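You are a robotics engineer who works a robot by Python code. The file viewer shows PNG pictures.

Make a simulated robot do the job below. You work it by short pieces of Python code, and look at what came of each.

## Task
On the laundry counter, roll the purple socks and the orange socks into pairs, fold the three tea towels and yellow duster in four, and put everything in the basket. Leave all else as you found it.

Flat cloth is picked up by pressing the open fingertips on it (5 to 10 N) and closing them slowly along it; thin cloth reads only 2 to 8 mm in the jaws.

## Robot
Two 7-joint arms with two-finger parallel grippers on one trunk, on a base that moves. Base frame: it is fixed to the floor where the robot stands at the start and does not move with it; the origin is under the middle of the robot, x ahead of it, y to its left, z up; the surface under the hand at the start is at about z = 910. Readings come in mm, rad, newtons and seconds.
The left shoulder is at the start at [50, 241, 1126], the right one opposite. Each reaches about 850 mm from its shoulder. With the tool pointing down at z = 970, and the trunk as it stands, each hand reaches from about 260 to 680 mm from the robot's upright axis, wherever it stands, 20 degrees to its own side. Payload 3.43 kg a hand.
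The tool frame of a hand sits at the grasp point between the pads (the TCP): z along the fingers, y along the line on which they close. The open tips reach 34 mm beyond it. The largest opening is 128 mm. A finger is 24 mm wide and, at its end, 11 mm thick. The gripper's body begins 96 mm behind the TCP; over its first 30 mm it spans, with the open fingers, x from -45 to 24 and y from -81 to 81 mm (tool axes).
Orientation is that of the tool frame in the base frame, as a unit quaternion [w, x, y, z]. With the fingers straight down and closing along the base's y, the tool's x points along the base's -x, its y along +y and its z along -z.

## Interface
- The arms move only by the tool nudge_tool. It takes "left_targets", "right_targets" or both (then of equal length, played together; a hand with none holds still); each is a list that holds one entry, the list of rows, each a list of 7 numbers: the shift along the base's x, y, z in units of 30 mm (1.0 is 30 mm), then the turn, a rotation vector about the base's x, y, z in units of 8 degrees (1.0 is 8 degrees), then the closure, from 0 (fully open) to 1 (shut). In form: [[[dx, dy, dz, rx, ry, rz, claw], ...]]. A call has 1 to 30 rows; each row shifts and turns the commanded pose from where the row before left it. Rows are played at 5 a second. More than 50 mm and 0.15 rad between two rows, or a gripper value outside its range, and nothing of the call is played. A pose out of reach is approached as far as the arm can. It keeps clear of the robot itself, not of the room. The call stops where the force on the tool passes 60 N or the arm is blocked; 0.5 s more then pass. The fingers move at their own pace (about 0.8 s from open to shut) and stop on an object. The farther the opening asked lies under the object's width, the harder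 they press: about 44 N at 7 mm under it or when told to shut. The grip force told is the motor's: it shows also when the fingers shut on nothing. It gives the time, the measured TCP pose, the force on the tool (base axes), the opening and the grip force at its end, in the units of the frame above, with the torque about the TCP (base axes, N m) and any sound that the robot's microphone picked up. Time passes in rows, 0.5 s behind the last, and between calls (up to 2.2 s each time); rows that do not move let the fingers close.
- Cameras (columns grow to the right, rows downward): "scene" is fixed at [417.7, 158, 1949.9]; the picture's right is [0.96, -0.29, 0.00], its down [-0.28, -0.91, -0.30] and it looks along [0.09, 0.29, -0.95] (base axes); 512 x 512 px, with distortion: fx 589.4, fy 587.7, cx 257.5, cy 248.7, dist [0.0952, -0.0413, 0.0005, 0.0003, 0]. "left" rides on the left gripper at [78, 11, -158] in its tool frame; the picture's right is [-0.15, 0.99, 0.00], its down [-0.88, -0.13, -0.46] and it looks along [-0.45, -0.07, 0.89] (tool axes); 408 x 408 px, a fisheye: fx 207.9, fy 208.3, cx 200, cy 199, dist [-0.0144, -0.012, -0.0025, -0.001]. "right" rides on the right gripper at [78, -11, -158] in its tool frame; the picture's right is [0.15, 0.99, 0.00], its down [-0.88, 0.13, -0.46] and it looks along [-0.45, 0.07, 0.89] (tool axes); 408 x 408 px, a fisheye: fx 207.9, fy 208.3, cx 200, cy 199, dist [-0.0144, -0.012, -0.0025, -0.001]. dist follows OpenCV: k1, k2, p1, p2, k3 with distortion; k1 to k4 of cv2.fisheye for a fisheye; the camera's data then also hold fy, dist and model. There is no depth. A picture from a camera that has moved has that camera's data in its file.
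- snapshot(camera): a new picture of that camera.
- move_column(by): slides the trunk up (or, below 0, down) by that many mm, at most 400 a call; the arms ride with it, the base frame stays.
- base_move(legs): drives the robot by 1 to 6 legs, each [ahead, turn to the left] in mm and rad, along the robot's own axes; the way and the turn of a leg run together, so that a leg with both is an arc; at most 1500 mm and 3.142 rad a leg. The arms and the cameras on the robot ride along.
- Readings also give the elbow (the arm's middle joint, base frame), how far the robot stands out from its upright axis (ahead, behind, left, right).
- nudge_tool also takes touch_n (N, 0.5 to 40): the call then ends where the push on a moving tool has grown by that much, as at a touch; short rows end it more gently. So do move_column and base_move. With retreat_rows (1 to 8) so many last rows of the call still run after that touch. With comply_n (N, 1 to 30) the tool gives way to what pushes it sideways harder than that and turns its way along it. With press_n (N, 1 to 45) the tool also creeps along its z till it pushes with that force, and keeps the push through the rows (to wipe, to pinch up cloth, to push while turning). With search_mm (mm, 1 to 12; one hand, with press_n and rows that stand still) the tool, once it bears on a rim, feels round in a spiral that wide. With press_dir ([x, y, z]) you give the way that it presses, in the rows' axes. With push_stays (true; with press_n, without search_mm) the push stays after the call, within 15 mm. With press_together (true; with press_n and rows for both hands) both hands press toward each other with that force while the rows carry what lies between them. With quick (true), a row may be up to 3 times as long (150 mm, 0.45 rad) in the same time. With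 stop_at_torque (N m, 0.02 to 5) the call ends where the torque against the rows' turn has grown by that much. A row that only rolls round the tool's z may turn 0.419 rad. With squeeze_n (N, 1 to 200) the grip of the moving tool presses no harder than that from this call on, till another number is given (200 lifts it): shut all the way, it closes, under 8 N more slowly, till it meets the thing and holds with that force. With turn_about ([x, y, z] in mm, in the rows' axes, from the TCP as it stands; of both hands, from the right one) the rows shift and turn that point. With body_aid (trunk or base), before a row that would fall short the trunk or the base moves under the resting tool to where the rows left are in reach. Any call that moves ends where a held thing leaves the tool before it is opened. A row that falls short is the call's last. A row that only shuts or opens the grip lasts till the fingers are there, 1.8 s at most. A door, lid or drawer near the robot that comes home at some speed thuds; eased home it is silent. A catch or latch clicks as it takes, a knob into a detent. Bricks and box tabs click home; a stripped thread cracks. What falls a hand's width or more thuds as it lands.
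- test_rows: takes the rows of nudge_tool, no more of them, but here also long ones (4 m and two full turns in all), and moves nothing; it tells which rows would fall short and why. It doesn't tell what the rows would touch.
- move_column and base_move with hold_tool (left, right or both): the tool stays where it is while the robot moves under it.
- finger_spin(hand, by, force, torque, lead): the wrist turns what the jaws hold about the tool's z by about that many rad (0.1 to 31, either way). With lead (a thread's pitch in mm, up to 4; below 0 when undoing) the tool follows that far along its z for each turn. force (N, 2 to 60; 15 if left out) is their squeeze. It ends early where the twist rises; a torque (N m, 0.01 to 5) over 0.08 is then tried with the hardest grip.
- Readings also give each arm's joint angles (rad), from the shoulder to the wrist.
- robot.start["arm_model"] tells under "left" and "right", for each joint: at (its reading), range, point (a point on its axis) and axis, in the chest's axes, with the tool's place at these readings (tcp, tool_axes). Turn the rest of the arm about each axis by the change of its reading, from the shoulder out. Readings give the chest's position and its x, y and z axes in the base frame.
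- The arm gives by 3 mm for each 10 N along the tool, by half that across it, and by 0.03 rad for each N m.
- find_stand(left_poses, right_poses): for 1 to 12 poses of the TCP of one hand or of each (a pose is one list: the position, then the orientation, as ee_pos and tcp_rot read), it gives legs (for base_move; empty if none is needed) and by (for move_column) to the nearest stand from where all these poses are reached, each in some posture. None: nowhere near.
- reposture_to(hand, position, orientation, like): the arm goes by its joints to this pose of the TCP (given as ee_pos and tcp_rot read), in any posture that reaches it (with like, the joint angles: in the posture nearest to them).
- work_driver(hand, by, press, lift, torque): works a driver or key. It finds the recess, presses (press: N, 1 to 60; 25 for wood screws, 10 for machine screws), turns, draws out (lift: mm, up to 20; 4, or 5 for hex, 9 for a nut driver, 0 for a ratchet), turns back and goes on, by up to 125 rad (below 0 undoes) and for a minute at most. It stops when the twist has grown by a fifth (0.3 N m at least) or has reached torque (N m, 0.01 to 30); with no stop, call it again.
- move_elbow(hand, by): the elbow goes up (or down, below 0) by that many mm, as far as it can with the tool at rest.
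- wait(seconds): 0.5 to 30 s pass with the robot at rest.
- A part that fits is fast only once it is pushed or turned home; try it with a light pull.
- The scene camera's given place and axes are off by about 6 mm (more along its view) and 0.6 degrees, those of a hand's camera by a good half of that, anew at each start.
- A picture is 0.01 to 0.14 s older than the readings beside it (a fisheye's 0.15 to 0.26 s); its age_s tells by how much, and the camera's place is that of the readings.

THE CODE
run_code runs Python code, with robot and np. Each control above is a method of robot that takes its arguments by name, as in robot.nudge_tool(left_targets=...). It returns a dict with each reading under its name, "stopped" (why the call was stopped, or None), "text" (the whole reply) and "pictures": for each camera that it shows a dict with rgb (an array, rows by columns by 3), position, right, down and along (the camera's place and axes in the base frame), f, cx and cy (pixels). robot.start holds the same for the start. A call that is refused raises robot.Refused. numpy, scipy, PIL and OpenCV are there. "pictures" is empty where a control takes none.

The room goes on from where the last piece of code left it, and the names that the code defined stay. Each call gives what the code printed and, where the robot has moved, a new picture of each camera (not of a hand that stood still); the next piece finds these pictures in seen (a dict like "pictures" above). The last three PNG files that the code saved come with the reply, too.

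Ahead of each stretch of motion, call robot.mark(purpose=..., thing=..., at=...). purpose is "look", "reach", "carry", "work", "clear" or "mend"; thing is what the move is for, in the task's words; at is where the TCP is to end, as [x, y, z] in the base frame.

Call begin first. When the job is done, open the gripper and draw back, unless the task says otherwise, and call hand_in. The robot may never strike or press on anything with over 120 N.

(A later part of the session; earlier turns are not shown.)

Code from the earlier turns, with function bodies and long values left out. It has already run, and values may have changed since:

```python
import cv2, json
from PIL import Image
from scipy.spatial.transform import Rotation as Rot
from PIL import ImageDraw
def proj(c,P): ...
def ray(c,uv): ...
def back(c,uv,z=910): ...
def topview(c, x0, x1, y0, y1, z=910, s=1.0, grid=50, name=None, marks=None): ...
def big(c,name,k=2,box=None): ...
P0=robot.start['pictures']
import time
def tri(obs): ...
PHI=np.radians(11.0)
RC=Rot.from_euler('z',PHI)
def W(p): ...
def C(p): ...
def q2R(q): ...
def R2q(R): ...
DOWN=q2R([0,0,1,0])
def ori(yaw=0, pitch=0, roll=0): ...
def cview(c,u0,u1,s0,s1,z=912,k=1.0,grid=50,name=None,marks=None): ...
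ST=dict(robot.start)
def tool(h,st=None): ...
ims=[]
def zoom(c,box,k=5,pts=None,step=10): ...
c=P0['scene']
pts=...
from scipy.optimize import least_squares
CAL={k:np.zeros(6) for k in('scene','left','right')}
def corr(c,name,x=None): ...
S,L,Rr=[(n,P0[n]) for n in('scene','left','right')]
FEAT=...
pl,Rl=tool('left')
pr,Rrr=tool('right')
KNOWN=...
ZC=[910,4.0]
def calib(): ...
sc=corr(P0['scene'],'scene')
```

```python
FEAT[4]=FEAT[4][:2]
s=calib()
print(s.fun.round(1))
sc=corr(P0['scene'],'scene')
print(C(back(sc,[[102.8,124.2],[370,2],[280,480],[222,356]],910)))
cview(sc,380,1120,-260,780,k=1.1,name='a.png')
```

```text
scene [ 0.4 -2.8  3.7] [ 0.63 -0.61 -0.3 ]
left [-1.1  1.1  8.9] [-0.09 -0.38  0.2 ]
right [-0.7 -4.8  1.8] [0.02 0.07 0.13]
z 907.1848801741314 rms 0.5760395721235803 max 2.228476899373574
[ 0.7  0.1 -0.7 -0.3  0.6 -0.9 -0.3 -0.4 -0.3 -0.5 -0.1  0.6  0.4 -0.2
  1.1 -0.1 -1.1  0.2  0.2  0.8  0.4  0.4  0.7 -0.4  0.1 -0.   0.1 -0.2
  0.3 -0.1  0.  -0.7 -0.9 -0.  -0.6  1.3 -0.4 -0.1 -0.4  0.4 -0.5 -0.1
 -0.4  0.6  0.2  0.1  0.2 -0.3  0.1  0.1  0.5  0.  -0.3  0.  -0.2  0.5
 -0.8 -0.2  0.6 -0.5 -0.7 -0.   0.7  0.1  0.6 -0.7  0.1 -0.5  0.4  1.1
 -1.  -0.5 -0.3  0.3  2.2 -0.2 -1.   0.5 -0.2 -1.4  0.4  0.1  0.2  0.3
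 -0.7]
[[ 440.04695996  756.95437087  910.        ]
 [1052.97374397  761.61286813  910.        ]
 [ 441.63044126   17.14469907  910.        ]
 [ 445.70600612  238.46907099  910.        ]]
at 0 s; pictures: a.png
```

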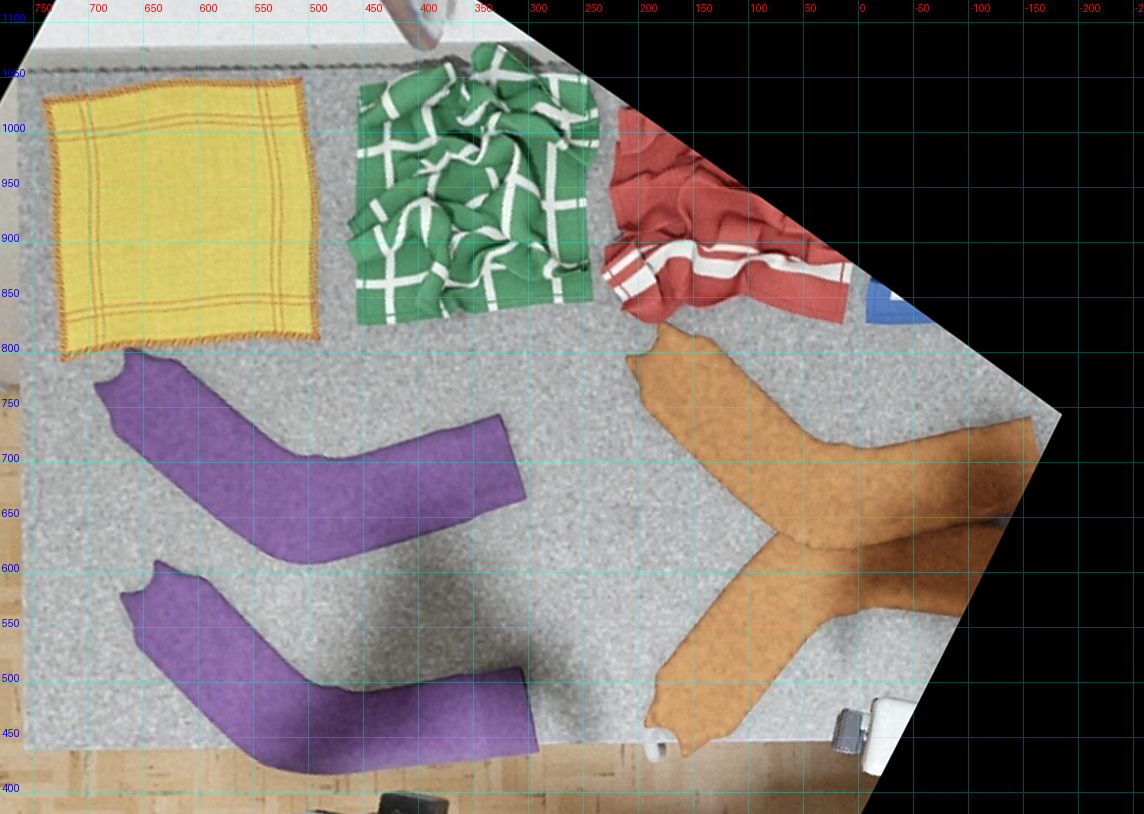

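```python
from scipy.interpolate import CubicHermiteSpline, PchipInterpolator
ZT=908.0
LOG=[]
def upd(r,show=True):
    for k,v in r.items():
        if k not in('pictures',): ST[k]=v
    if show: status(r)
    return r
def tip(h):
    p,R=tool(h); return C(p+R.apply([0,0,34]))
def status(r=None):
    if r is not None and r.get('stopped'): print('STOPPED:',r['stopped'])
    if r is not None:
        for ln in r['text'].split('\n'):
            if not any(ln.startswith(k) for k in('left_','right_','clock','trunk','robot x','stands','chest')): print('  |',ln)
    for h in('left','right'):
        p,R=tool(h); E=(RC.inv()*R*DOWN.inv()).as_euler('ZXY',degrees=True)
        print(h,'tip',tip(h).round(1),'yaw/roll/pitch',np.round([E[0],E[1],-E[2]],1),'w',ST[h+'_grip_width'],'F',np.round(C(ST[h+'_wrist_force']),1),'g',ST[h+'_gripper_force'],'q',np.round(ST[h+'_joint angles'],2))
    b=ST['robot x, y, heading']; print('t',ST['clock'],'base',C([b[0],b[1],0])[:2].round(0),round(np.degrees(b[2]-PHI),1),'chest z',ST['chest position'][2])
OPEN={'left':128.,'right':128.}
def mkrows(h,wps,start=None,stop_end=True):
    # wps: (rows, tip position in counter frame or None, rotation or None, opening or None)
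    p0,R0=tool(h)
    t0=tip(h); w0=OPEN[h]
    if start is not None: t0,R0,w0=start; t0=np.array(t0,float); p0=W(t0)-R0.apply([0,0,34])
    T=[0];Pp=[t0];Rs=[R0];Ws=[w0]
    for n,p,R,w in wps:
        T.append(T[-1]+n);Pp.append(Pp[-1] if p is None else np.array(p,float));Rs.append(Rs[-1] if R is None else R);Ws.append(Ws[-1] if w is None else w)
    T=np.array(T,float); Rm=Rs[len(Rs)//2]
    Y=np.c_[np.array(Pp),np.array([(R*Rm.inv()).as_rotvec() for R in Rs])]
    dY=PchipInterpolator(T,Y).derivative()(T) if len(T)>2 else np.zeros_like(Y)
    dY[0]=0
    if stop_end: dY[-1]=0
    tt=np.arange(1,T[-1]+1); Yi=CubicHermiteSpline(T,Y,dY)(tt); Wi=np.interp(tt,T,Ws)
    rows=[];pp,Rp=p0,R0
    for y,w in zip(Yi,Wi):
        R=Rot.from_rotvec(y[3:])*Rm; p=W(y[:3])-R.apply([0,0,34])
        dp=p-pp; dr=(R*Rp.inv()).as_rotvec()
        rows.append([*(dp/30),*(np.degrees(dr)/8),float(np.clip(1-w/128,0,1))]); pp,Rp=p,R
    rows=np.array(rows)
    return rows,Ws[-1]
def prep(left=None,right=None,starts={}):
    a={};we={}
    for h,w in(('left',left),('right',right)):
        if w is not None:
            rows,we[h]=mkrows(h,w,starts.get(h)); a[h+'_targets']=[rows.tolist()]
    return a,we
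def lim(a):
    return {k:(len(v[0]),round(float(np.linalg.norm(np.array(v[0])[:,:3],axis=1).max()*30),1),round(float(np.radians(np.linalg.norm(np.array(v[0])[:,3:6],axis=1).max()*8)),3)) for k,v in a.items()}
def test(left=None,right=None):
    a,we=prep(left,right); print(lim(a)); r=robot.test_rows(**a); print(r['text']); return r
PIC={}
def go(left=None,right=None,show=True,**kw):
    a,we=prep(left,right)
    r=robot.nudge_tool(**a,**kw); OPEN.update(we)
    for n,c in r['pictures'].items(): PIC[n]=c
    return upd(r,show or bool(r['stopped']))
def snap(n):
    r=robot.snapshot(camera=n); PIC[n]=r['pictures'][n]; return corr(PIC[n],n)
def mark(purpose,thing,at): robot.mark(purpose=purpose,thing=thing,at=[float(v) for v in W(np.array(at,float)+[0,0,34])])
b=ST['robot x, y, heading']; tg=W([160,220,0]); d=tg[:2]-b[:2]; a=np.arctan2(d[1],d[0])
mark('reach','purple socks',[465,584,1118])
r=upd(robot.base_move(legs=[[0,float(a-b[2])],[float(np.linalg.norm(d)),0],[0,float(PHI-a)]]))
print(r['text'])
```

```text
STOPPED: stopped in leg 2: the robot was blocked (base on something outside, right, 0.40 m up); the commanded pose is now the measured one
  | stops so far: 1
  | stopped in leg 2: the robot was blocked (base on something outside, right, 0.40 m up); the commanded pose is now the measured one
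left tip [  14.8  654.7 1118.2] yaw/roll/pitch [54.9  0.  -0. ] w 127.9 F [-1.6 -0.3 -0.7] g 0.0 q [ 0.14  2.2   0.36  1.9   2.34 -1.78  0.49]
right tip [ 355.9  577.1 1091.8] yaw/roll/pitch [54.9  0.1  0.1] w 127.9 F [ 0.2 -0.2  0.3] g 0.2 q [ 2.22  0.   -1.73  1.15  2.22 -1.7   1.14]
t 10.8 base [138. 199.] 55.0 chest z 1125.8
clock: 10.8
left_ee_pos: [-110.4, 645.5, 1152.2]
left_tcp_rot: [0.0, -0.544, 0.839, 0.0]
left_wrist_force: [-1.5, -0.6, -0.7]
left_moment: [0.04, -0.43, 0.0]
left_grip_width: 127.9
left_gripper_force: 0.0
left_joint angles: [0.141, 2.197, 0.361, 1.904, 2.344, -1.775, 0.49]
left_elbow: [-331.0, 456.0, 1314.0]
right_ee_pos: [239.3, 634.4, 1125.8]
right_tcp_rot: [0.0, -0.544, 0.839, 0.001]
right_wrist_force: [0.2, -0.2, 0.3]
right_moment: [0.02, -0.22, -0.03]
right_grip_width: 127.9
right_gripper_force: 0.2
right_joint angles: [2.215, 0.002, -1.728, 1.148, 2.22, -1.703, 1.138]
right_elbow: [422.0, 401.0, 1310.0]
trunk travel left (down, up): [-297.0, 104.0]
robot x, y, heading: [97.4, 221.2, 1.152]
stands out: [480.0, 280.0, 560.0, 290.0]
chest position: [97.2, 218.1, 1125.8]
chest axes: [[0.4078, 0.9131, 0.0], [-0.9131, 0.4078, 0.0], [0.0, 0.0, 1.0]]
stops so far: 1
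stopped in leg 2: the robot was blocked (base on something outside, right, 0.40 m up); the commanded pose is now the measured one
at 11 s; pictures: scene, right, left
```

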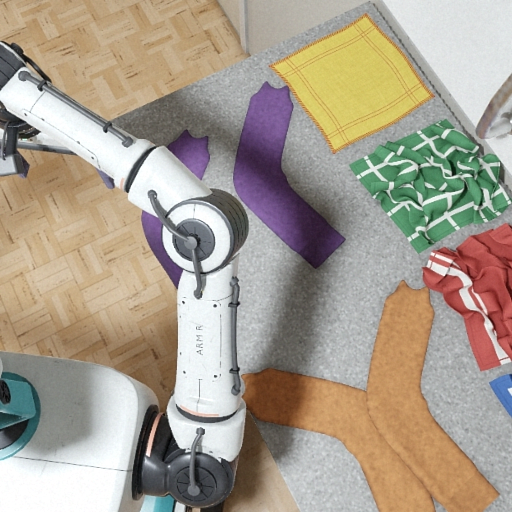

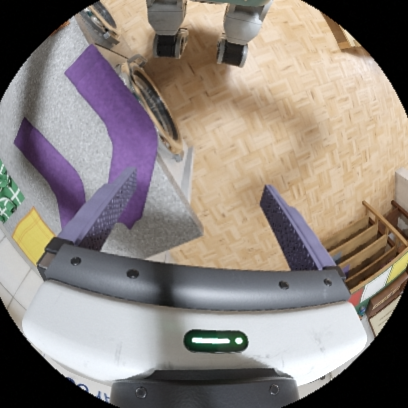

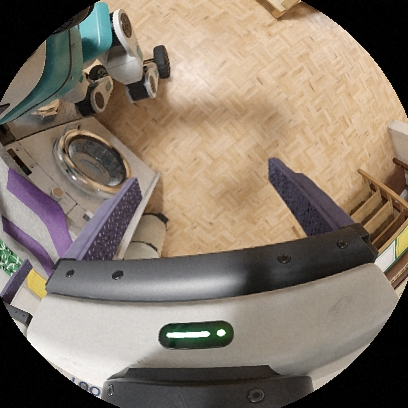

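```python
P1=dict(seen)
zoom(P1['right'],(70,0,270,200),5).save('a.png')
zoom(P1['left'],(0,10,200,220),5).save('b.png')
zoom(P0['right'],(100,0,360,160),4).save('c.png')
```

```text
at 11 s; pictures: a.png, b.png, c.png
```

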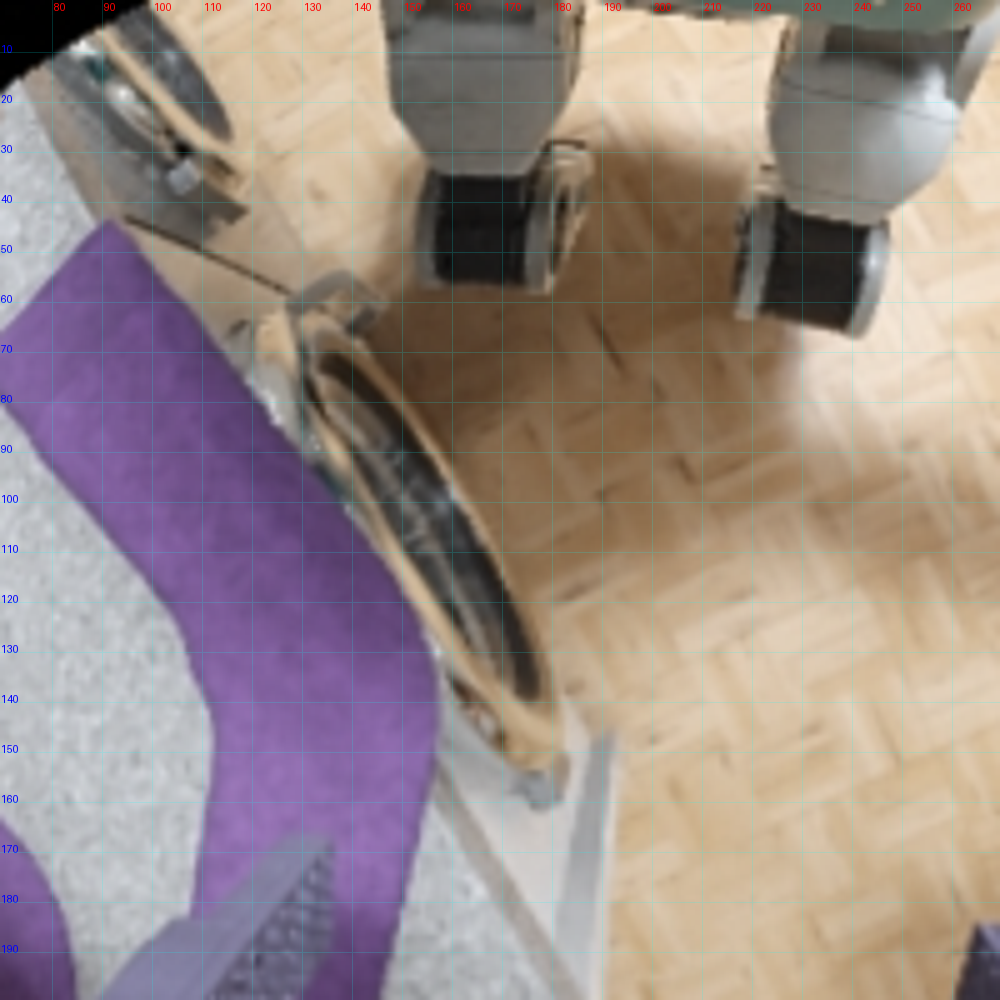

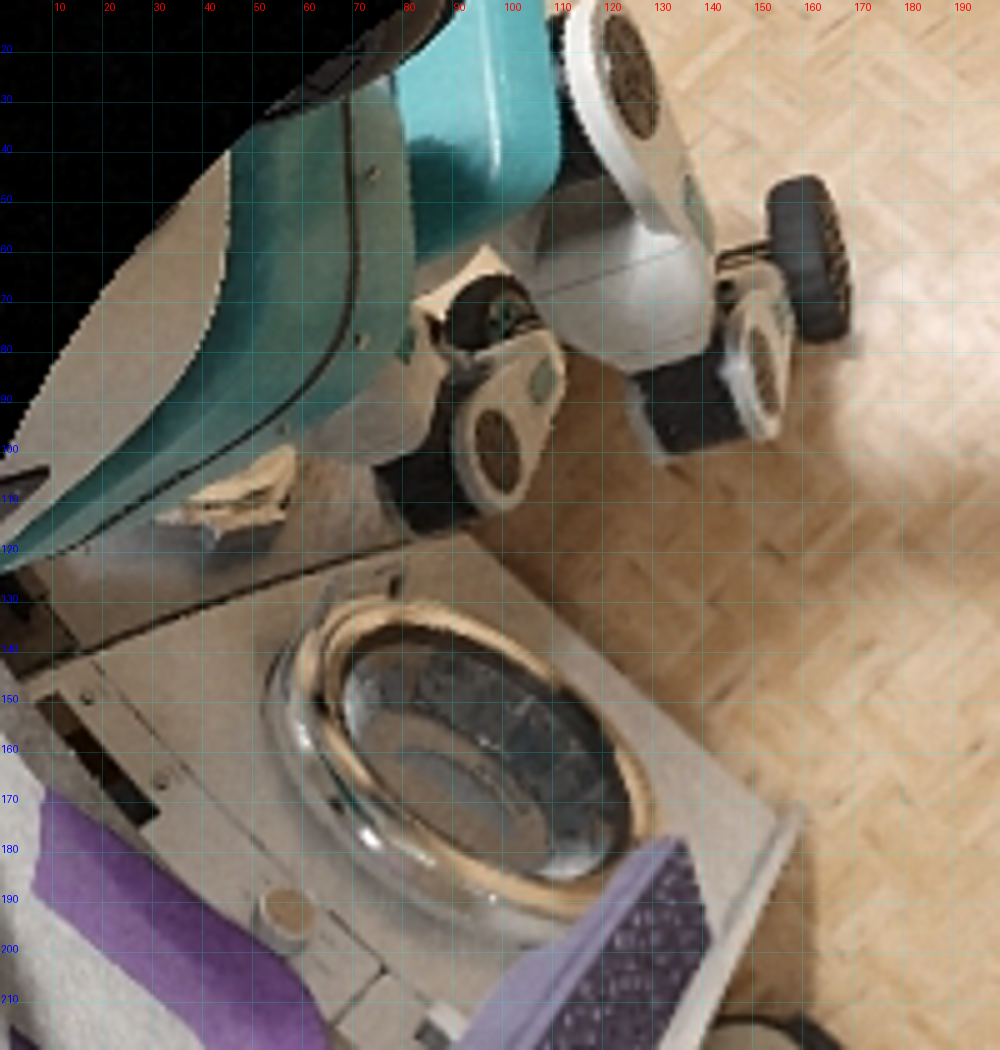

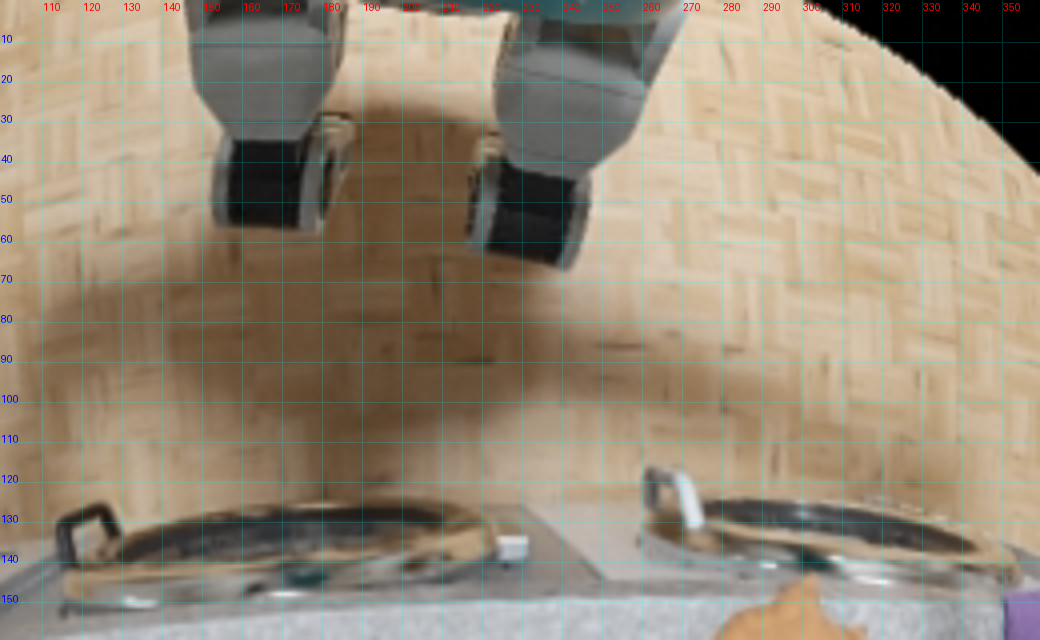

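```python
r0,r1,l0,l1=[corr(P[n],n) for P,n in((P0,'right'),(P1,'right'),(P0,'left'),(P1,'left'))]
for nm,o in [('handle top',[(r0,(270,119)),(r1,(139,55))]),('handle bot',[(r0,(261.5,117)),(r1,(146,62))]),
             ('hinge R washer',[(r0,(227.5,136)),(r1,(106,35))]),('washer foot',[(r0,(230,126)),(l0,(184,143)),(l1,(92,117))]),
             ('kneeR outer',[(r1,(153.5,56)),(l1,(77,113))]),('kneeL outer',[(r1,(241.5,66)),(l1,(152,97))]),('hinge L',[(r1,(178,158)),(l0,(296,125)),(r0,(353,143))])]:
    p,e=tri(o); print(nm,C(p).round(0),e)
b=ST['robot x, y, heading']
for o in([(r1,(153.5,56)),(l1,(77,113))],[(r1,(241.5,66)),(l1,(152,97))]):
    p,e=tri(o); print(Rot.from_euler('z',-b[2]).apply(p-[b[0],b[1],0]))
```

```text
handle top [428. 228. 498.] [2.6 2.6]
handle bot [434. 231. 370.] [4.3 4.3]
hinge R washer [497.  59. 505.] [4. 4.]
washer foot [516. 136.  29.] [0.7 2.5 2.9]
kneeR outer [386. 223. 431.] [19.7 19.7]
kneeL outer [ 97. 440. 412.] [0.9 0.9]
hinge L [494. 660. 511.] [3.4 2.9 0.6]
[ 162.43157489 -189.08641802  430.9       ]
[174.63282909 171.54111753 412.4       ]
at 11 s; pictures: none, as the robot has not moved
```

```python
mark('mend','purple socks',[487,562,1118])
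r=upd(robot.base_move(legs=[[-20,0],[0,float(np.radians(-22))],[58,float(np.radians(-33))]]))
```

```text
STOPPED: stopped in leg 3: the robot was blocked (base on something outside, ahead, 0.40 m up); the commanded pose is now the measured one
  | stops so far: 2
  | stopped in leg 3: the robot was blocked (base on something outside, ahead, 0.40 m up); the commanded pose is now the measured one
left tip [ 299.   638.4 1118.6] yaw/roll/pitch [20.9  0.  -0. ] w 127.9 F [-1.1  0.6 -0.2] g 0.1 q [ 0.14  2.2   0.36  1.9   2.34 -1.78  0.49]
right tip [ 538.5  383.5 1091.9] yaw/roll/pitch [20.9  0.1  0. ] w 127.9 F [-0.9  0.6  0.6] g 0.0 q [ 2.22  0.   -1.73  1.15  2.22 -1.7   1.14]
t 18.7 base [141. 191.] 21.1 chest z 1125.8
at 19 s; pictures: scene, right, left
```

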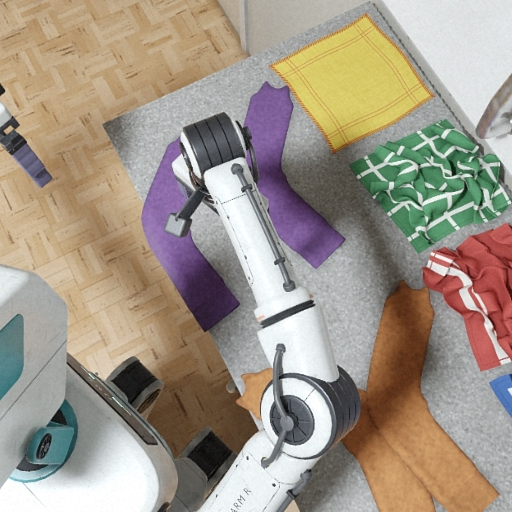

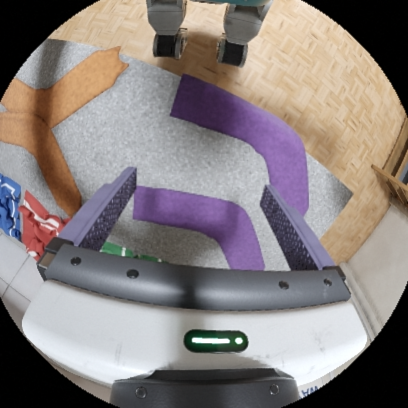

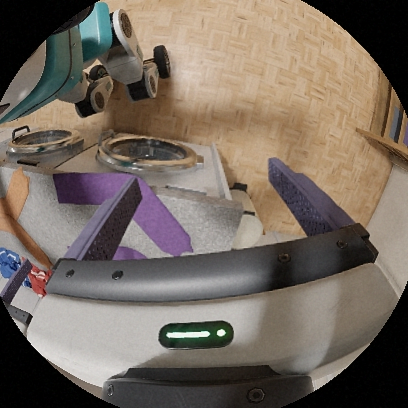

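```python
b=ST['robot x, y, heading']
r=upd(robot.base_move(legs=[[0,float(PHI-b[2])]]))
```

```text
| stops so far: 2
left tip [ 450.8  551.9 1118.4] yaw/roll/pitch [-0.3  0.  -0. ] w 127.9 F [ 0.3  2.  -1.1] g 0.1 q [ 0.14  2.2   0.36  1.91  2.35 -1.78  0.49]
right tip [ 582.5  227.9 1091.5] yaw/roll/pitch [-0.3  0.1  0. ] w 127.9 F [-0.7 -0.2 -0.3] g 0.1 q [ 2.21  0.   -1.72  1.15  2.22 -1.7   1.14]
t 20.4 base [145. 190.] -0.3 chest z 1125.8
at 20 s; pictures: scene, right, left
```

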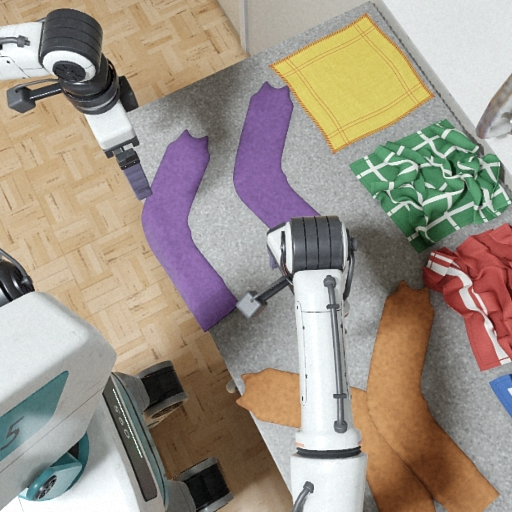

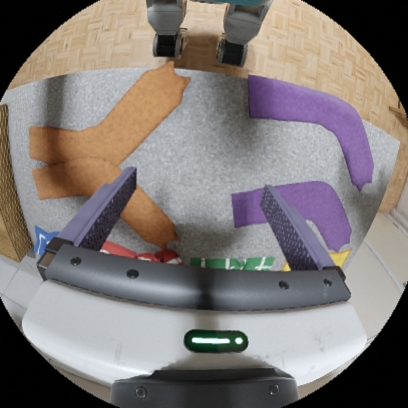

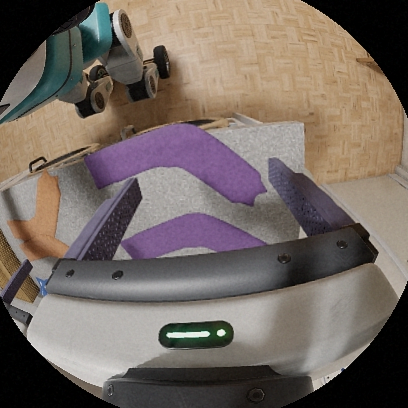

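```python
P2=dict(seen); PIC.update(seen)
def cam(n): return corr(PIC[n],n)
A=cview(cam('right'),400,860,-220,780,z=910,k=1.1); B=cview(cam('left'),400,860,-220,780,z=910,k=1.1); Sx=cview(corr(P0['scene'],'scene'),400,860,-220,780,z=910,k=1.1)
Image.fromarray(np.vstack([np.array(A),np.array(B),np.array(Sx)])).save('a.png')
```

```text
at 20 s; pictures: a.png
```

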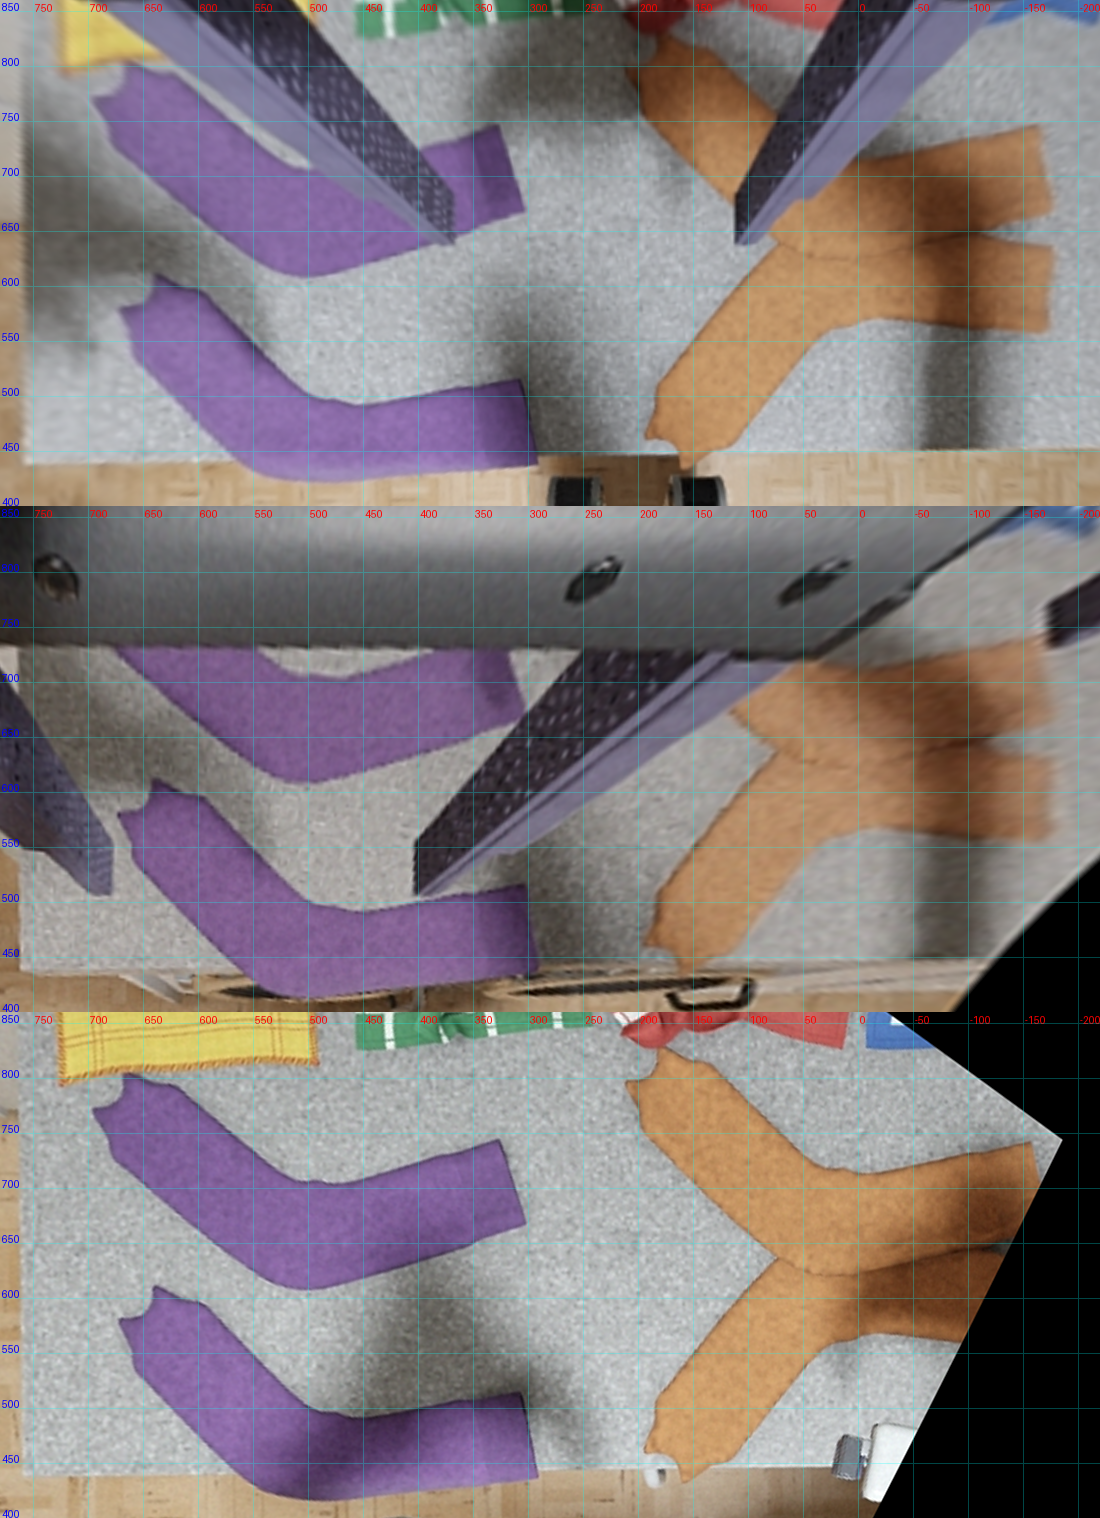

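```python
def v3(p,z): return np.array([p[0],p[1],z],float)
def ydir(yaw): a=np.radians(yaw); return np.array([-np.sin(a),np.cos(a)])
toe1=np.array([588,648.]); cuff1=np.array([476,300.])
Lp=toe1-38*ydir(-45); Rp=cuff1+38*ydir(6)
wl=[(11,v3(Lp,922),ori(-45),50)]; wr=[(11,v3(Rp,922),ori(6,8),50)]
test(wl,wr)
toe2=np.array([778,672.]); cuff2=np.array([705,314.])
test([(20,v3(toe2-63*ydir(-40),915),ori(-40,8),0)],[(20,v3(cuff2+63*ydir(18),915),ori(18,20),0)])
mark('reach','purple socks',v3(Lp,908))
r=go(wl,wr)
```

```text
{'left_targets': (11, 32.0, 0.106), 'right_targets': (11, 31.6, 0.024)}
every row is in reach
{'left_targets': (20, 26.7, 0.053), 'right_targets': (20, 18.4, 0.035)}
right hand would fall short: row 17, 18, 19 (row 17: the arm would meet the robot's body; short by 7.0 mm and 0.017 rad; no clear posture reaches the last pose from here; it does with the base 100.0 mm ahead and 0.0 to the left; it does with the tool turned by [0.209, 0.122, 0.087] rad about the base axes; with body_aid the robot looks for a place from which the rows are in reach)
  | left joints allow a turn about the tool's z of: [2.618, -3.84]
  | right joints allow a turn about the tool's z of: [0.175, -4.712]
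  | stops so far: 2
left tip [561.6 621.4 921.6] yaw/roll/pitch [-44.9   0.1  -0. ] w 49.9 F [-0.2  0.9 -0.7] g 0.1 q [-0.46  2.03  0.36  1.77  1.95 -1.36 -0.43]
right tip [471.5 337.4 921.9] yaw/roll/pitch [6.1 0.1 7.7] w 50.4 F [0.1 0.9 0.7] g 0.1 q [ 2.1  -0.26 -1.78  1.57  1.96 -1.26  1.62]
t 23.2 base [145. 190.] -0.3 chest z 1125.8
at 23 s; pictures: scene, right, left
```

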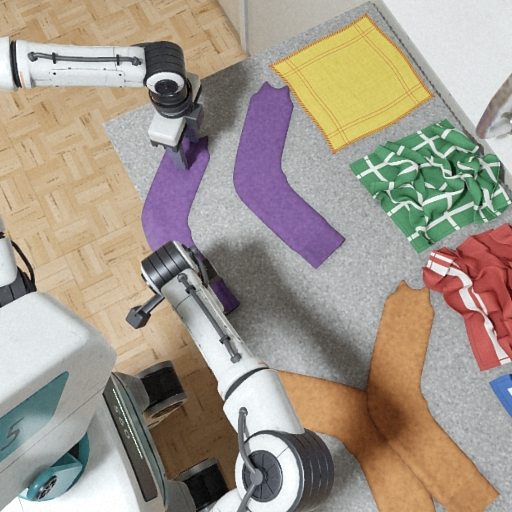

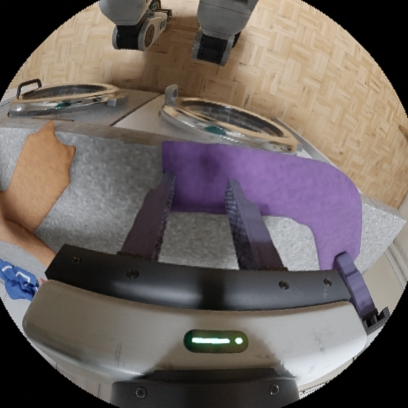

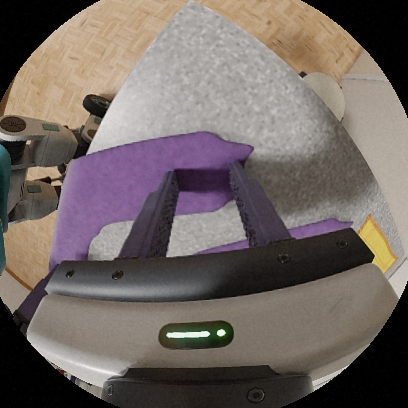

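```python
for pit,rol in[(20,10),(15,15),(25,8),(12,20),(30,0)]:
    print(pit,rol,end=' ')
    test([(20,v3(toe2-63*ydir(-40),915),ori(-40,8),0)],[(20,v3(cuff2+63*ydir(18),915),ori(18,pit,rol),0)])
```

```text
20 10 {'left_targets': (20, 12.9, 0.012), 'right_targets': (20, 15.8, 0.025)}
every row is in reach
15 15 {'left_targets': (20, 12.9, 0.012), 'right_targets': (20, 16.0, 0.026)}
every row is in reach
25 8 {'left_targets': (20, 12.9, 0.012), 'right_targets': (20, 15.6, 0.028)}
every row is in reach
12 20 {'left_targets': (20, 12.9, 0.012), 'right_targets': (20, 16.2, 0.03)}
every row is in reach
30 0 {'left_targets': (20, 12.9, 0.012), 'right_targets': (20, 15.3, 0.033)}
every row is in reach
at 23 s; pictures: scene
```

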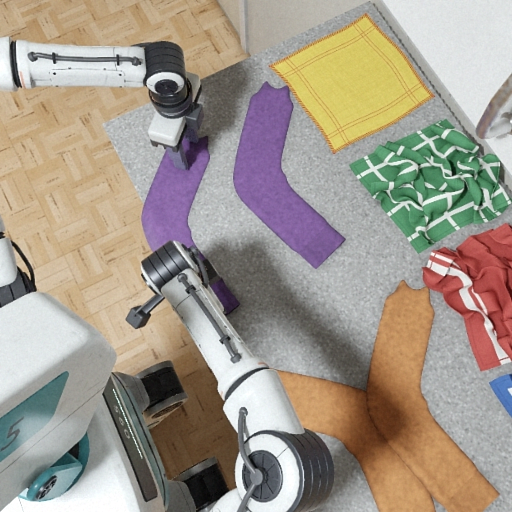

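```python
t0=time.time()
Lq=Lp-24*ydir(-45); Rq=Rp+24*ydir(6)
def pinchrows(h,dz,shift,n_still=4,n_close=9,w_end=0):
    rows=[]; c0=1-OPEN[h]/128; c1=1-w_end/128
    for i in range(2): rows.append([0,0,dz/2/30,0,0,0,c0])
    for i in range(n_still): rows.append([0,0,0,0,0,0,c0])
    d=W([shift[0],shift[1],0])/n_close/30
    for i in range(n_close): rows.append([d[0],d[1],0,0,0,0,c0+(c1-c0)*(i+1)/n_close])
    for i in range(2): rows.append([0,0,0,0,0,0,c1])
    return [[[float(v) for v in r] for r in rows]]
def pinch(left=None,right=None,n=7,w_end=0,n_close=9,n_still=4,**kw):
    a={}
    for h,x in(('left',left),('right',right)):
        if x is not None: a[h+'_targets']=pinchrows(h,x[0],x[1],n_still,n_close,w_end)
    r=robot.nudge_tool(**a,press_n=n,press_dir=[0,0,-1],**kw)
    for h,x in(('left',left),('right',right)):
        if x is not None: OPEN[h]=w_end
    PIC.update(r['pictures']); return upd(r)
r=pinch(left=(-8,Lq-Lp),right=(-8,Rq-Rp))
print(time.time()-t0)
A=zoom(PIC['left'],(110,100,290,260),3,step=1000);B=zoom(PIC['right'],(110,100,290,260),3,step=1000)
Image.fromarray(np.hstack([np.array(A),np.array(B)])).save('a.png')
```

```text
STOPPED: stopped in row 13 (right hand): the arm was blocked (upper arm on the robot's body); the commanded pose is now the measured one
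  | left joints allow a turn about the tool's z of: [2.618, -3.665]
  | right joints allow a turn about the tool's z of: [0.0, -4.712]
  | the right upper arm leant on something, up to 62 N
  | hardest press of base, trunk or arm so far: 62 N
  | stops so far: 3
  | stopped in row 13 (right hand): the arm was blocked (upper arm on the robot's body); the commanded pose is now the measured one
left tip [553.1 611.2 913.1] yaw/roll/pitch [-45.2   0.4  -0.1] w 10.4 F [-1.3  2.3  1.4] g 0.5 q [-0.45  2.02  0.35  1.83  1.92 -1.34 -0.39]
right tip [472.8 350.1 914.8] yaw/roll/pitch [5.5 0.2 8.3] w 10.1 F [-0.2 -0.6 -0.2] g 0.7 q [ 2.08 -0.3  -1.78  1.52  1.95 -1.26  1.63]
t 26.2 base [145. 190.] -0.3 chest z 1125.6
26.151503086090088
at 26 s; hardest press of base, trunk or arm so far: 62 N; pictures: scene, right, left, a.png
```

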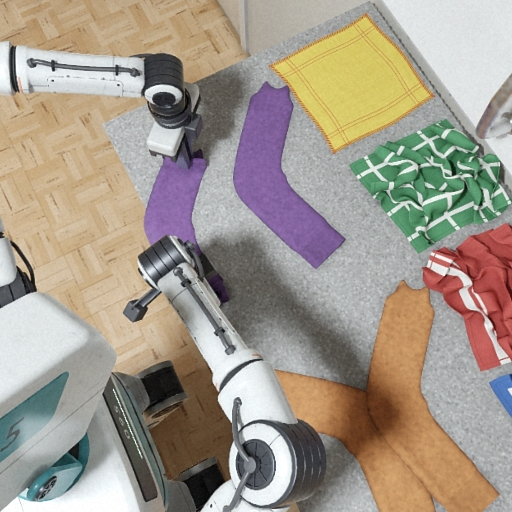

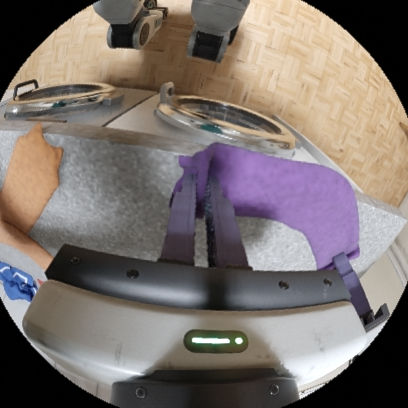

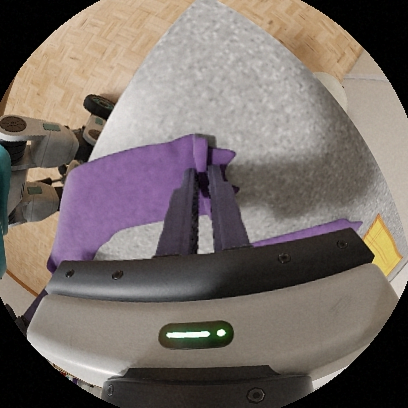

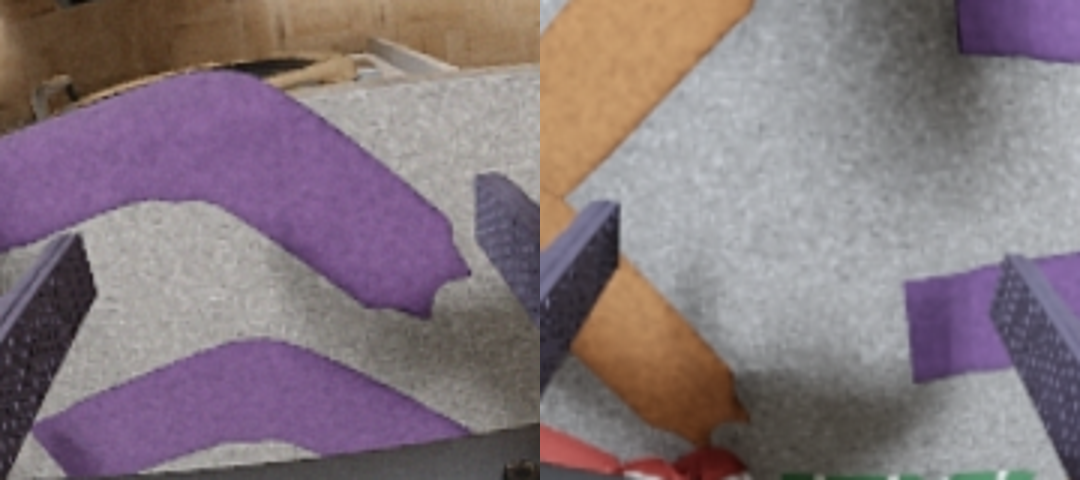

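```python
AM=robot.start['arm_model']
def _rot(ax,a):
    x,y,z=ax;c=np.cos(a);s=np.sin(a);K=np.array([[0,-z,y],[z,0,-x],[-y,x,0]]);return np.eye(3)+s*K+(1-c)*K@K
AMn={h:dict(at=np.array(AM[h]['at']),pt=np.array(AM[h]['point']),ax=np.array(AM[h]['axis'])/np.linalg.norm(AM[h]['axis'],axis=1,keepdims=True),tcp=np.array(AM[h]['tcp']),R=np.array(AM[h]['tool_axes']).T,rng=np.array(AM[h]['range'])) for h in AM}
def fk(h,q,full=False):
    m=AMn[h];R=np.eye(3);t=np.zeros(3);pts=[];axs=[]
    for i in range(7):
        pts.append(R@m['pt'][i]+t);axs.append(R@m['ax'][i])
        Ri=_rot(m['ax'][i],q[i]-m['at'][i]); t=R@(m['pt'][i]-Ri@m['pt'][i])+t; R=R@Ri
    p=R@m['tcp']+t
    return (p,R@m['R'],np.array(pts),np.array(axs)) if full else (p,R@m['R'])
def basepose():
    b=ST['robot x, y, heading']; c=C([b[0],b[1],0]); return (c[0],c[1],np.degrees(b[2]-PHI))
def tochest(tp,R,base=None,cz=None):
    base=base or basepose(); cz=cz or ST['chest position'][2]
    Rb=RC*Rot.from_euler('z',base[2],degrees=True)
    p=W(tp)-R.apply([0,0,34])-W([base[0],base[1],cz])
    return Rb.inv().apply(p),(Rb.inv()*R).as_matrix()
def ik(h,tp,R,base=None,cz=None,q0=None,wq=0.3):
    p,M=tochest(np.array(tp,float),R,base,cz); m=AMn[h]
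    q0=np.array(ST[h+'_joint angles'] if q0 is None else q0,float)
    lo=m['rng'][:,0]+.02;hi=m['rng'][:,1]-.02
    def res(q):
        a,B=fk(h,q); e=Rot.from_matrix(B@M.T).as_rotvec()
        return np.r_[a-p,e*300,wq*(q-q0),6*max(0,0.05-q[1])]
    s=least_squares(res,np.clip(q0,lo+1e-3,hi-1e-3),bounds=(lo,hi))
    return s.x,float(np.linalg.norm(s.fun[:6]))
def chk(h,tp,R,base=None,cz=None,q0=None):
    q,e=ik(h,tp,R,base,cz,q0); print(h,np.round(tp),'base',base,'q',q.round(2),'err %.1f'%e); return q
for h in('left','right'):
    p,M=fk(h,ST[h+'_joint angles']); print(p-tochest(tip(h),tool(h)[1])[0])
chk('right',tip('right'),tool('right')[1])
for hd in(0,8,12,16):
    b=(145,190,hd)
    chk('right',v3(cuff2+52*ydir(18),915),ori(18,20,8),b); chk('left',v3(toe2-52*ydir(-40),915),ori(-40,10,12),b)
PIC.update(seen)
A=zoom(PIC['left'],(110,100,290,260),3,step=1000);B=zoom(PIC['right'],(110,100,290,260),3,step=1000)
Image.fromarray(np.hstack([np.array(A),np.array(B)])).save('a.png')
```

```text
[ 0.9088666 -0.6286859 -0.4558636]
[ 0.95524098 -0.08516703  0.33597047]
right [473. 350. 915.] base None q [ 1.81 -0.27 -1.58  1.53  1.66 -1.52  1.7 ] err 0.0
right [689. 363. 915.] base (145, 190, 0) q [ 1.68 -0.18 -1.59  1.05  1.48 -1.27  0.97] err 0.0
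left [745. 632. 915.] base (145, 190, 0) q [-0.92  2.34  0.58  1.26  2.05 -1.04 -0.53] err 0.0
right [689. 363. 915.] base (145, 190, 8) q [ 1.75  0.03 -1.69  1.26  1.52 -1.23  1.12] err 0.0
left [745. 632. 915.] base (145, 190, 8) q [-1.1   2.55  0.76  1.06  2.1  -1.08 -0.6 ] err 0.0
right [689. 363. 915.] base (145, 190, 12) q [ 1.94  0.08 -1.95  1.35  1.75 -1.05  1.17] err 0.0
left [745. 632. 915.] base (145, 190, 12) q [-1.13  2.55  0.88  1.12  2.   -1.07 -0.55] err 22.2
right [689. 363. 915.] base (145, 190, 16) q [ 1.96  0.18 -1.99  1.44  1.73 -1.04  1.23] err 0.0
left [745. 632. 915.] base (145, 190, 16) q [-1.13  2.55  0.93  1.21  1.95 -1.02 -0.52] err 49.2
at 26 s; hardest press of base, trunk or arm so far: 62 N; pictures: a.png
```

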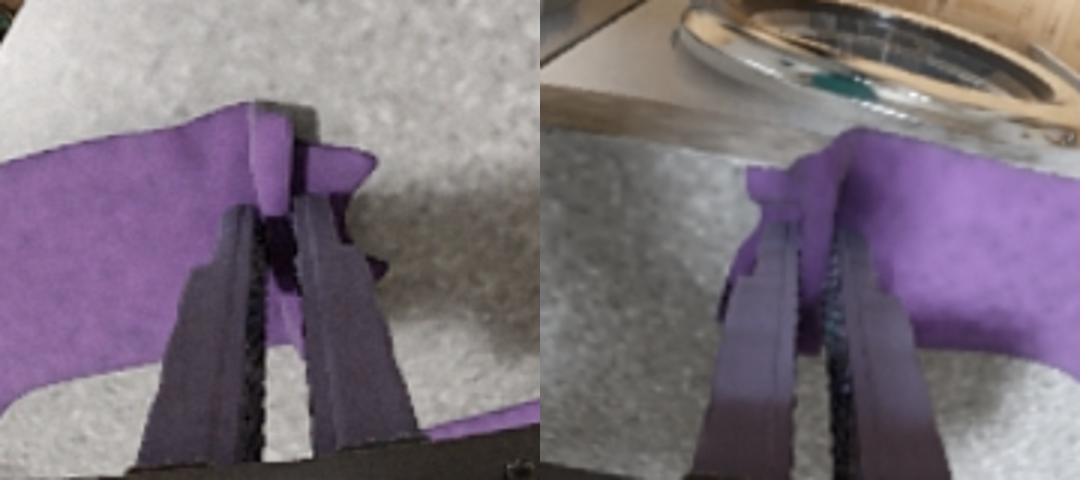

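```python
OPEN.update(left=10,right=10)
Lt=toe2-60*ydir(-40); Rt=cuff2+60*ydir(18); print(Lt,Rt)
l,rr=tip('left'),tip('right')
wl=[(2,None,None,0),(4,l+[5,-6,60],ori(-44,2,2),0),(7,v3(Lt+[-52,-8],1015),ori(-40,8,5),0)]
wr=[(2,None,None,0),(4,rr+[5,0,60],ori(8,10,10),0),(7,v3(Rt+[-50,8],1015),ori(18,18,15),0)]
q=chk('right',wr[1][1],wr[1][2]);chk('right',wr[2][1],wr[2][2],q0=q);chk('left',wl[2][1],wl[2][2])
t=test(wl,wr)
if 'every row' in t['text']:
    mark('carry','purple socks',v3(Lt,915)); r=go(wl,wr)
```

```text
[739.43274342 626.03733341] [686.45898034 371.06339098]
right [478. 350. 975.] base None q [ 2.01 -0.11 -1.58  1.66  1.81 -1.32  1.65] err 0.0
right [ 636.  379. 1015.] base None q [ 1.92 -0.13 -1.57  1.16  1.78 -1.28  1.04] err 0.0
left [ 687.  618. 1015.] base None q [-0.67  2.3   0.59  1.29  2.16 -1.36 -0.55] err 0.0
{'left_targets': (13, 27.3, 0.025), 'right_targets': (13, 33.7, 0.06)}
every row is in reach
  | left joints allow a turn about the tool's z of: [2.443, -3.665]
  | right joints allow a turn about the tool's z of: [2.094, -4.014]
  | the right upper arm leant on something, up to 14 N
  | hardest press of base, trunk or arm so far: 62 N
  | stops so far: 3
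left tip [ 688.   617.7 1014.3] yaw/roll/pitch [-39.8   4.8   8.1] w 3.4 F [-0.4  0.3  0.2] g 44.2 q [-0.68  2.31  0.58  1.28  2.17 -1.36 -0.56]
right tip [ 636.3  379.4 1014.2] yaw/roll/pitch [18.1 15.  18. ] w 3.1 F [ 0.5 -0.1  0.4] g 44.2 q [ 1.98 -0.14 -1.66  1.16  1.88 -1.21  1.02]
t 30.1 base [145. 190.] -0.3 chest z 1125.1
at 30 s; hardest press of base, trunk or arm so far: 62 N; pictures: scene, right, left
```

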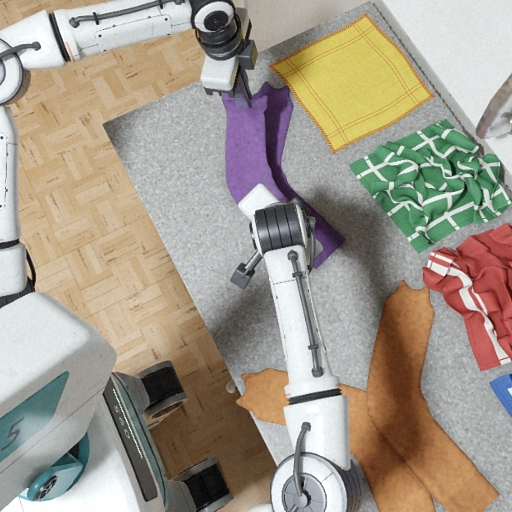

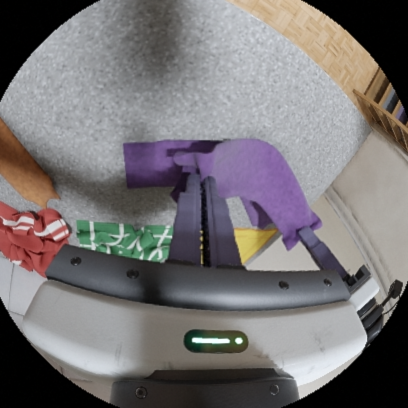

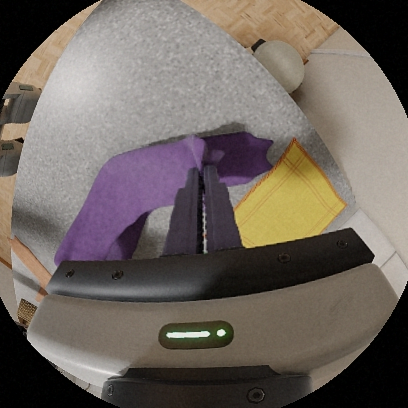

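```python
PIC.update(seen)
def hs(ims,name):
    H=max(i.size[1] for i in ims); out=Image.new('RGB',(sum(i.size[0] for i in ims),H)); x=0
    for i in ims: out.paste(i,(x,0)); x+=i.size[0]
    out.save(name)
hs([zoom(PIC['left'],(40,110,290,270),3,step=20),zoom(PIC['right'],(110,110,340,270),3,step=20)],'a.png')
zoom(PIC['scene'],(190,60,360,280),4).save('b.png')
```

```text
at 30 s; hardest press of base, trunk or arm so far: 62 N; pictures: a.png, b.png
```

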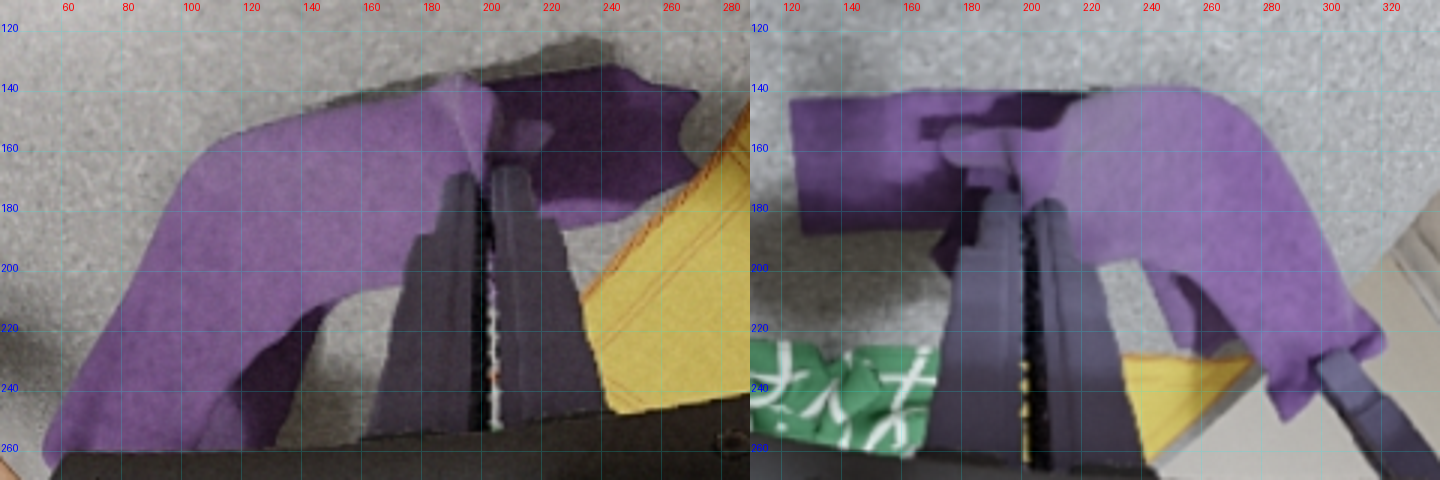

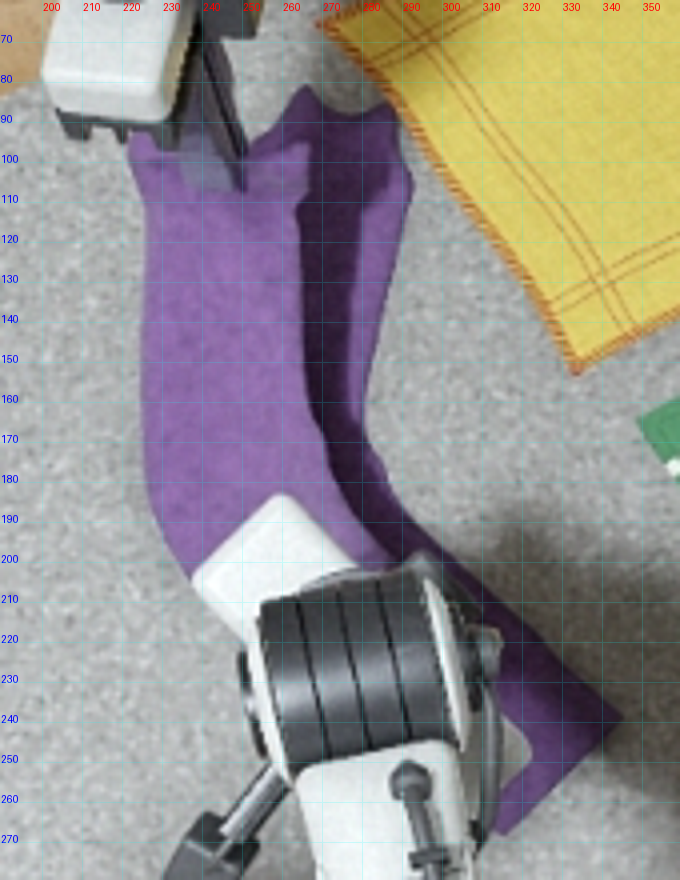

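```python
p,e=tri([(cam('left'),(108,163)),(cam('right'),(268,144)),(cam('scene'),(228,186))]); print(C(p),e)
p,e=tri([(cam('left'),(150,208)),(cam('right'),(250,200)),(cam('scene'),(268,168))]); print(C(p),e)
```

```text
[602.59528278 518.44468863 910.2       ] [3.2 4.  5.9]
[684.8278319  511.22126389 950.8       ] [ 5.8  5.8 10.3]
at 30 s; hardest press of base, trunk or arm so far: 62 N; pictures: none, as the robot has not moved
```

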